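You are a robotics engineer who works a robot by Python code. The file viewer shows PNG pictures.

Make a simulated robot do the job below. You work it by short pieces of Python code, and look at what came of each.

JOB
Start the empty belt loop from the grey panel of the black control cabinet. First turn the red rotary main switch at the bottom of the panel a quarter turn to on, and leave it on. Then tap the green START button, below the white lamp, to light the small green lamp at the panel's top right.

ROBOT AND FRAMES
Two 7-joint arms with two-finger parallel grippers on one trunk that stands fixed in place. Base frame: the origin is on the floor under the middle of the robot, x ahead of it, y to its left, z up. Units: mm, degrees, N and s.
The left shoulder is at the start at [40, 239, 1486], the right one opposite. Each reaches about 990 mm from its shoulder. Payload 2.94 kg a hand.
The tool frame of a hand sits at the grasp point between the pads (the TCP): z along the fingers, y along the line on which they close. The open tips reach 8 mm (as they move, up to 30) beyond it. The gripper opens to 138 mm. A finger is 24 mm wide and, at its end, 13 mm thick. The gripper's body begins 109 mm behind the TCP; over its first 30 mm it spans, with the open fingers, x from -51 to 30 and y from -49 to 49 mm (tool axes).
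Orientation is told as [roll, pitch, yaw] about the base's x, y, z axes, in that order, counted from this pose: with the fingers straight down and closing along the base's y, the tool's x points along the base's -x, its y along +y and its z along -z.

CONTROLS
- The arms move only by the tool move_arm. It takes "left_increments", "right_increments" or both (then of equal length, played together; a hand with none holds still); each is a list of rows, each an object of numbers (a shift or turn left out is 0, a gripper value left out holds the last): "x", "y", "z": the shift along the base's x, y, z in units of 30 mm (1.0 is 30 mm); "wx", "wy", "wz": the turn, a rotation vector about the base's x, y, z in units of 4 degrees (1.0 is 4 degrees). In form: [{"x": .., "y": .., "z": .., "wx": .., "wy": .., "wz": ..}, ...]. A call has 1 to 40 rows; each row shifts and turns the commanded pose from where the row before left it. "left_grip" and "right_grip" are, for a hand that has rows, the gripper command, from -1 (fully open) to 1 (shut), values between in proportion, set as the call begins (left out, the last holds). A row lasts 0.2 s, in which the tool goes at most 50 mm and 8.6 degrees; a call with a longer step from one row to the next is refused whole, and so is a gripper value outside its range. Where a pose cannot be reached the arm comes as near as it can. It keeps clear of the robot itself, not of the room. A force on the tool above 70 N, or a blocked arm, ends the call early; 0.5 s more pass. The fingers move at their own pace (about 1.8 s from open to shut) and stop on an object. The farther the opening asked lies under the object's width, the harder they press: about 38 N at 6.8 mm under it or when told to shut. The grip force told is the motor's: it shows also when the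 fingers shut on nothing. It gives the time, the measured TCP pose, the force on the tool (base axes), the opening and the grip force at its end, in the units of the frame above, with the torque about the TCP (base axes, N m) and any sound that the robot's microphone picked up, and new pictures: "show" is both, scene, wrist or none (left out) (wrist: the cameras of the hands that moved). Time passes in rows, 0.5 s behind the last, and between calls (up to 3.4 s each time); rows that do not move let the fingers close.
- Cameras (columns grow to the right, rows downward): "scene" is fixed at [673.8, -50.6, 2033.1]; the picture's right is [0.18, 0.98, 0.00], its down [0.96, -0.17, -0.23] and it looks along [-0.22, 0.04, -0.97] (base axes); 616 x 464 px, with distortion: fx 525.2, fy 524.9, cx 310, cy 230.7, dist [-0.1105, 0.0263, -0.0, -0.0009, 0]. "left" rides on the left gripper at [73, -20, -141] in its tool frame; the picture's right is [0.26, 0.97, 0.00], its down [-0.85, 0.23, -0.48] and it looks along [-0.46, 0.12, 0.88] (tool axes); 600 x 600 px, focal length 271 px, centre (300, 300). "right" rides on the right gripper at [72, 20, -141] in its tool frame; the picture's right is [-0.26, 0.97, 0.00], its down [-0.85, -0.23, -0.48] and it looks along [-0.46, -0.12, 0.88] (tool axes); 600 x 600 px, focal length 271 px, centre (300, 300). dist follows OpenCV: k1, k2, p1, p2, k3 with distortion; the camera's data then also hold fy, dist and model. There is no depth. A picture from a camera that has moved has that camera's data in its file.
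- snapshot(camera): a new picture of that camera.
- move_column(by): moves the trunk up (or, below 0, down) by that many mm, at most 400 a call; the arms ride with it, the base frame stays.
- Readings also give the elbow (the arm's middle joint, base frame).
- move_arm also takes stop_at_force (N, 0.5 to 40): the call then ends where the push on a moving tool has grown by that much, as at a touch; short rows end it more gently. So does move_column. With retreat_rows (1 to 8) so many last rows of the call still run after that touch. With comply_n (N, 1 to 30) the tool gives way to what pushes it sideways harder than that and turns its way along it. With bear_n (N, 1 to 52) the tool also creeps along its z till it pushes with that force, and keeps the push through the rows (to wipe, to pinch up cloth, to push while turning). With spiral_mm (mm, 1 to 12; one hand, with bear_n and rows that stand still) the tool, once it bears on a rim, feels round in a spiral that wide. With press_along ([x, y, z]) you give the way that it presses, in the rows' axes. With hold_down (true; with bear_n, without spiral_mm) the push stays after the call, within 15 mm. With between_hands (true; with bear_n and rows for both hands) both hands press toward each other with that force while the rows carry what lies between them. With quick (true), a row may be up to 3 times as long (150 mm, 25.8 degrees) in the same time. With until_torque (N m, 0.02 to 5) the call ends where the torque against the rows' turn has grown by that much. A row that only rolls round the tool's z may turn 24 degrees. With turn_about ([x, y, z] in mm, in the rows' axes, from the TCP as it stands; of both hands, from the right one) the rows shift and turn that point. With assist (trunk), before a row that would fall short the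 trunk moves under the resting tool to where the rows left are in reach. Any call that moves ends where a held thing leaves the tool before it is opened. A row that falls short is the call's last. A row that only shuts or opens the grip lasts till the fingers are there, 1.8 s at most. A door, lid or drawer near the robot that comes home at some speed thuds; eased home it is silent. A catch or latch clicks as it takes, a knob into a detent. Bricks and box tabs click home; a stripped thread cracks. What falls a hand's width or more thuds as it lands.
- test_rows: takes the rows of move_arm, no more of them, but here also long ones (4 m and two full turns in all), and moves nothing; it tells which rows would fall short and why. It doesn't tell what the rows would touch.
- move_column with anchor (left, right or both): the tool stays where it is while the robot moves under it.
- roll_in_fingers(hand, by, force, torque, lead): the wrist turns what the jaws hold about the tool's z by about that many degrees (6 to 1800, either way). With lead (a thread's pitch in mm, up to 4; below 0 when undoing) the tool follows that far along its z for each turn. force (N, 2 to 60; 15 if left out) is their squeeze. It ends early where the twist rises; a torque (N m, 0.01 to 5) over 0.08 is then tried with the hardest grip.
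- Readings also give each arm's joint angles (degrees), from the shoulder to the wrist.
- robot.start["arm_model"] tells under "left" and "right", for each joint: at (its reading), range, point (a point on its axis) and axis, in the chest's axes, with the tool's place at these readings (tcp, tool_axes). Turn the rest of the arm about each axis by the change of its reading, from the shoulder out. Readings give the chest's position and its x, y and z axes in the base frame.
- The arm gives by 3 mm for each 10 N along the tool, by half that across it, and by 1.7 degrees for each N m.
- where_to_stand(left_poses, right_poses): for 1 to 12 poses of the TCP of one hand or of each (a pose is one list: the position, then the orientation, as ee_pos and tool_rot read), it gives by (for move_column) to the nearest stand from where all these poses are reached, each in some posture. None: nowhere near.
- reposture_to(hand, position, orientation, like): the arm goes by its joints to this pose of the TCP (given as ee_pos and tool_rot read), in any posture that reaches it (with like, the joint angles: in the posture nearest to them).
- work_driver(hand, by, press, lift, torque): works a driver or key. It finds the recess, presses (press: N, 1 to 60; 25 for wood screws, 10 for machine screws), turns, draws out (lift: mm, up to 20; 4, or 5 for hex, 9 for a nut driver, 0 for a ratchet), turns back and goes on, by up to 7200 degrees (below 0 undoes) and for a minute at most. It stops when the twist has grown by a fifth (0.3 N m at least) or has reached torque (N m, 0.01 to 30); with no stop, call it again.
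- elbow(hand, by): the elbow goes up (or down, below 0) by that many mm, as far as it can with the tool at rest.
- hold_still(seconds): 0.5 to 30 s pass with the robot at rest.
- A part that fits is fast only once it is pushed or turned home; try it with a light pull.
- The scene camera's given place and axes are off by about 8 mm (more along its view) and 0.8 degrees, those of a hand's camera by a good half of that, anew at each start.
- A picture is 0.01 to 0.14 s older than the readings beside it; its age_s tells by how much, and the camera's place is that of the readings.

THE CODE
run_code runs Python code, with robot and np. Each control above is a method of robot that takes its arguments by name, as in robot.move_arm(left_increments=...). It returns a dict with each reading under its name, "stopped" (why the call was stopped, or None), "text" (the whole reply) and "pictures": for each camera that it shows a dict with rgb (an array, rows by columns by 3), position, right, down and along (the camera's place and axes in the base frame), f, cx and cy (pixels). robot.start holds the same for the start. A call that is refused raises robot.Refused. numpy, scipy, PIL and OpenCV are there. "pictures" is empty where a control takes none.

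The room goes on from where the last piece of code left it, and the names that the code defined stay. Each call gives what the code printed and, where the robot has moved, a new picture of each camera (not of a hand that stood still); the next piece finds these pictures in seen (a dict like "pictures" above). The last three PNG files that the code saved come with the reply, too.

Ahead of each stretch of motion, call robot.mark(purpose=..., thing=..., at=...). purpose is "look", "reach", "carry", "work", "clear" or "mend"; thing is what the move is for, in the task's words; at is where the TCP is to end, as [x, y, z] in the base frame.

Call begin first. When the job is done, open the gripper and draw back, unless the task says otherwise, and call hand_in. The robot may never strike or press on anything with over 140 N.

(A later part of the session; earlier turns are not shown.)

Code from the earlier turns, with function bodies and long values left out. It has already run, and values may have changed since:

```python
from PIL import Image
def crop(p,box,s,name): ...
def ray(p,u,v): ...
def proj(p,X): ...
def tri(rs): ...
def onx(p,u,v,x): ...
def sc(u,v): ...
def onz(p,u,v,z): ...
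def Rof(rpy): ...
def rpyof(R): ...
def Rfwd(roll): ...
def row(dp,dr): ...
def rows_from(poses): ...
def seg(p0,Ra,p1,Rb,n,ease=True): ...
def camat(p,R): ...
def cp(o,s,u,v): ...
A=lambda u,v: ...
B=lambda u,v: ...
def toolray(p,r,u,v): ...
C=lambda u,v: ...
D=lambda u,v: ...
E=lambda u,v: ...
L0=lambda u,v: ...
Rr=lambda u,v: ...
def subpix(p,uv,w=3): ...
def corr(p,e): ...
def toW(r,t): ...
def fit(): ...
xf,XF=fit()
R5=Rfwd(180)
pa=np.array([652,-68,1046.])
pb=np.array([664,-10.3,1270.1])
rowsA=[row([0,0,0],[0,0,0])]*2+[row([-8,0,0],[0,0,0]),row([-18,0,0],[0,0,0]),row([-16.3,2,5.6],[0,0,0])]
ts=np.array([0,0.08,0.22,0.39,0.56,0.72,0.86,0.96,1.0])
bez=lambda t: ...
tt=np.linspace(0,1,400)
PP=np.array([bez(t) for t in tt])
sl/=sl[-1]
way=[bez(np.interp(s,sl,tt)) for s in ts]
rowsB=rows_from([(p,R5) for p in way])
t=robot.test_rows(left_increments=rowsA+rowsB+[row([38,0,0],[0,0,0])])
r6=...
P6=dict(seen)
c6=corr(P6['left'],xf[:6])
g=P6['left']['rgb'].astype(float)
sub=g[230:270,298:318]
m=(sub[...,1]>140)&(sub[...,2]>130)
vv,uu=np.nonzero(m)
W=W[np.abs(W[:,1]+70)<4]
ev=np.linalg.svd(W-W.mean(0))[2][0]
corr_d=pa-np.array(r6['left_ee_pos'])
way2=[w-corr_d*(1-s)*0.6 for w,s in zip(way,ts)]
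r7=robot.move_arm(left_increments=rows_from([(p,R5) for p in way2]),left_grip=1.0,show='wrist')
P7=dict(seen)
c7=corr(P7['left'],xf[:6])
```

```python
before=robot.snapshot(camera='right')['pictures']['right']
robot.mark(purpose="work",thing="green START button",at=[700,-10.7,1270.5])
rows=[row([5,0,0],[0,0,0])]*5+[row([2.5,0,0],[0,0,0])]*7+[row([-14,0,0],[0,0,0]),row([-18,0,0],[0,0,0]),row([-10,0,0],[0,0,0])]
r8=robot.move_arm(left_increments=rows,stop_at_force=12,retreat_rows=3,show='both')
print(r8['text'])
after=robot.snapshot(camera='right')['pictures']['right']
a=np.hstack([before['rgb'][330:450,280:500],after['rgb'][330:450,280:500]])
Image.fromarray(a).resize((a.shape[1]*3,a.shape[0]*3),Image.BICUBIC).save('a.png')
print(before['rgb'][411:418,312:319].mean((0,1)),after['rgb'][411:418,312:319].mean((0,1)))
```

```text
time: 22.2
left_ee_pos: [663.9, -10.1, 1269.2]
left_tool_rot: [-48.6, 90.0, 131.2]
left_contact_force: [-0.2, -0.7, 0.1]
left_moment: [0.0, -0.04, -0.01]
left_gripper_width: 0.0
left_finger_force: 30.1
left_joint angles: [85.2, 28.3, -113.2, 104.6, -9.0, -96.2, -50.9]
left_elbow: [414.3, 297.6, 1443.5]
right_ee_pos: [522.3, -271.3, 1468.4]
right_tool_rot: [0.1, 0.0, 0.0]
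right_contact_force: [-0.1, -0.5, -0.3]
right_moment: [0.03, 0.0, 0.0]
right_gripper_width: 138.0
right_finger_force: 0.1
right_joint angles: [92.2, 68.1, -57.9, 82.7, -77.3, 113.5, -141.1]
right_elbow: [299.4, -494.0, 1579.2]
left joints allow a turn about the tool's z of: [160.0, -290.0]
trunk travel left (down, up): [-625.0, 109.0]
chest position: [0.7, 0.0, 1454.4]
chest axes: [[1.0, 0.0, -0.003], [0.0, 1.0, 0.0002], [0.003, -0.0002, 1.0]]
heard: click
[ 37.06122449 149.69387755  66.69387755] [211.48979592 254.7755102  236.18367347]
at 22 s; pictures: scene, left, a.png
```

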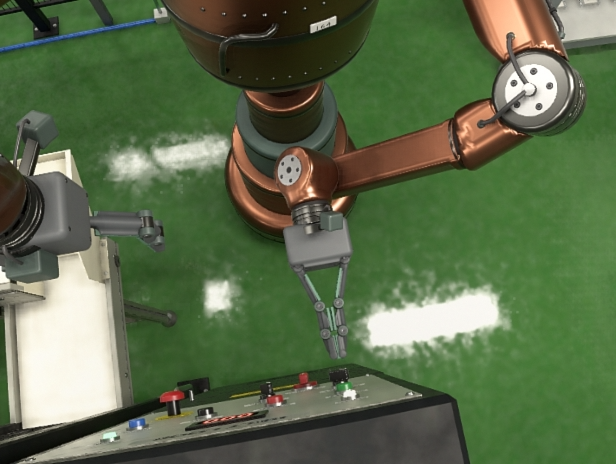

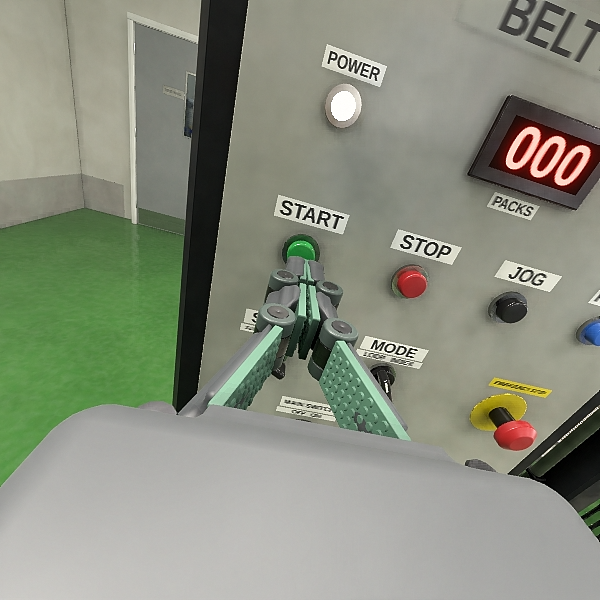

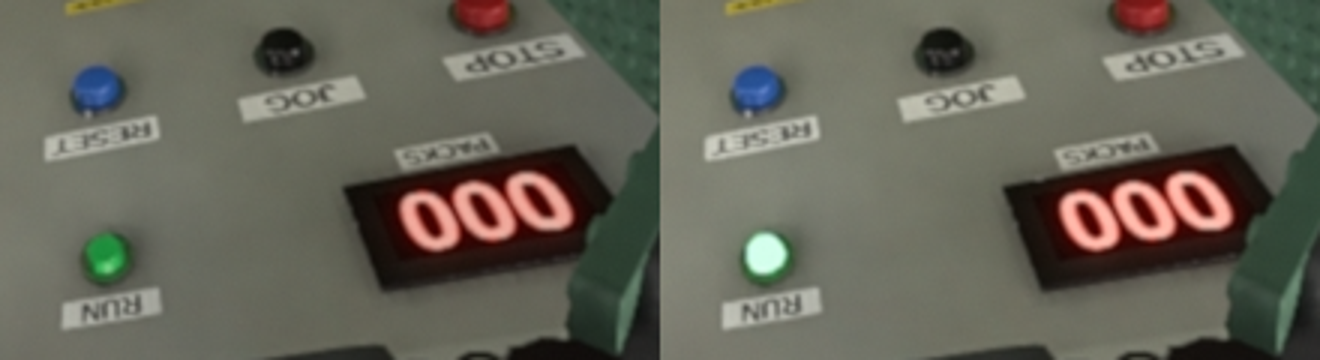

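```python
d=np.array([-85,45,0.])
rows=[row(d*f,[0,0,0]) for f in [0.07,0.14,0.19,0.2,0.19,0.14,0.07]]
t=robot.test_rows(left_increments=rows);print(t['text'])
if 'every row' in t['text']:
    robot.mark(purpose="clear",thing="green START button",at=(np.array(r8['left_ee_pos'])+d).tolist())
    r9=robot.move_arm(left_increments=rows,left_grip=-1.0,show='both')
    print(r9['text'])
    fin=robot.snapshot(camera='right')['pictures']['right']
    crop(fin,(240,220,600,480),3,'a.png')
    print(fin['rgb'][411:418,312:319].mean((0,1)))
```

```text
every row is in reach
time: 24.2
left_ee_pos: [576.6, 34.4, 1270.2]
left_tool_rot: [-46.4, 89.9, 133.8]
left_contact_force: [0.4, 0.8, 0.0]
left_moment: [0.01, -0.01, -0.02]
left_gripper_width: 137.6
left_finger_force: 0.0
left_joint angles: [83.1, 32.8, -117.0, 120.8, -14.0, -109.7, -50.9]
left_elbow: [404.3, 332.2, 1437.6]
right_ee_pos: [522.3, -271.0, 1468.6]
right_tool_rot: [0.1, 0.0, 0.0]
right_contact_force: [-0.2, -0.2, 0.3]
right_moment: [0.01, 0.06, 0.0]
right_gripper_width: 138.0
right_finger_force: 0.2
right_joint angles: [92.1, 68.1, -57.9, 82.8, -77.3, 113.5, -141.1]
right_elbow: [298.2, -495.4, 1581.8]
left joints allow a turn about the tool's z of: [160.0, -300.0]
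trunk travel left (down, up): [-625.0, 109.0]
chest position: [0.6, 0.1, 1454.9]
chest axes: [[1.0, 0.0, -0.003], [0.0, 1.0, 0.0001], [0.003, -0.0001, 1.0]]
[224.02040816 254.44897959 242.06122449]
at 24 s; pictures: scene, left, a.png
```

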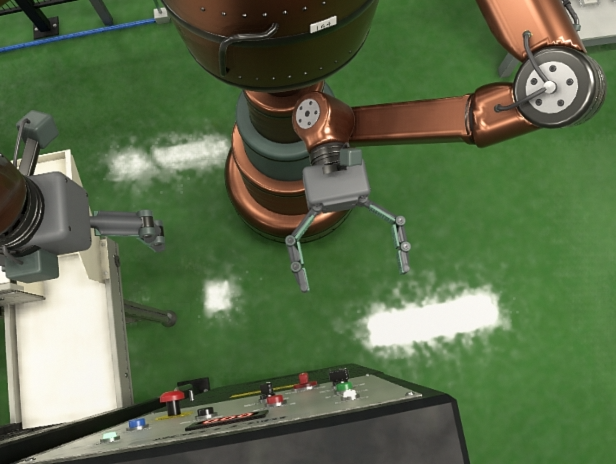

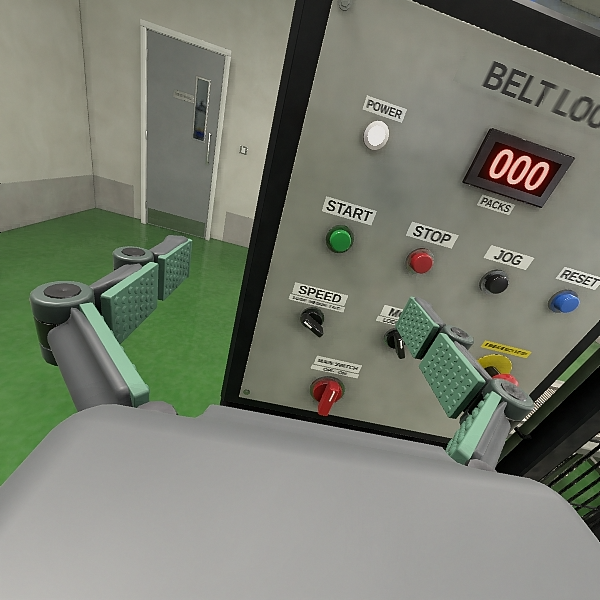

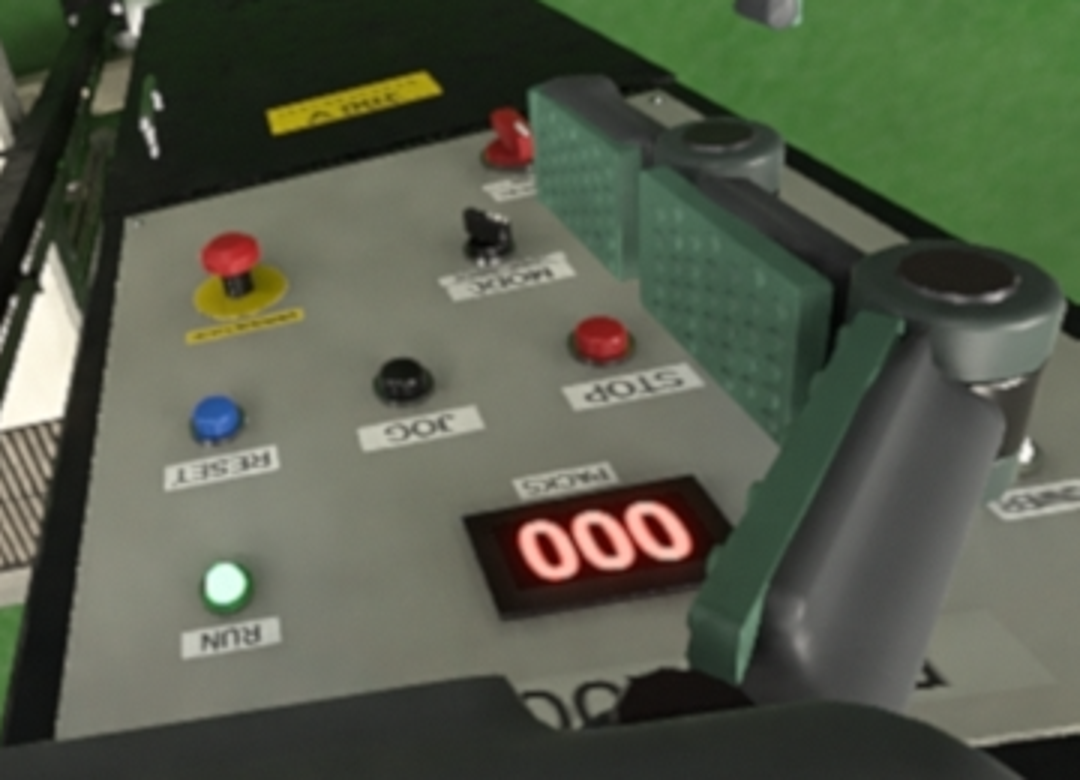

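Request:
hand_in()

```text
Handed in.
```

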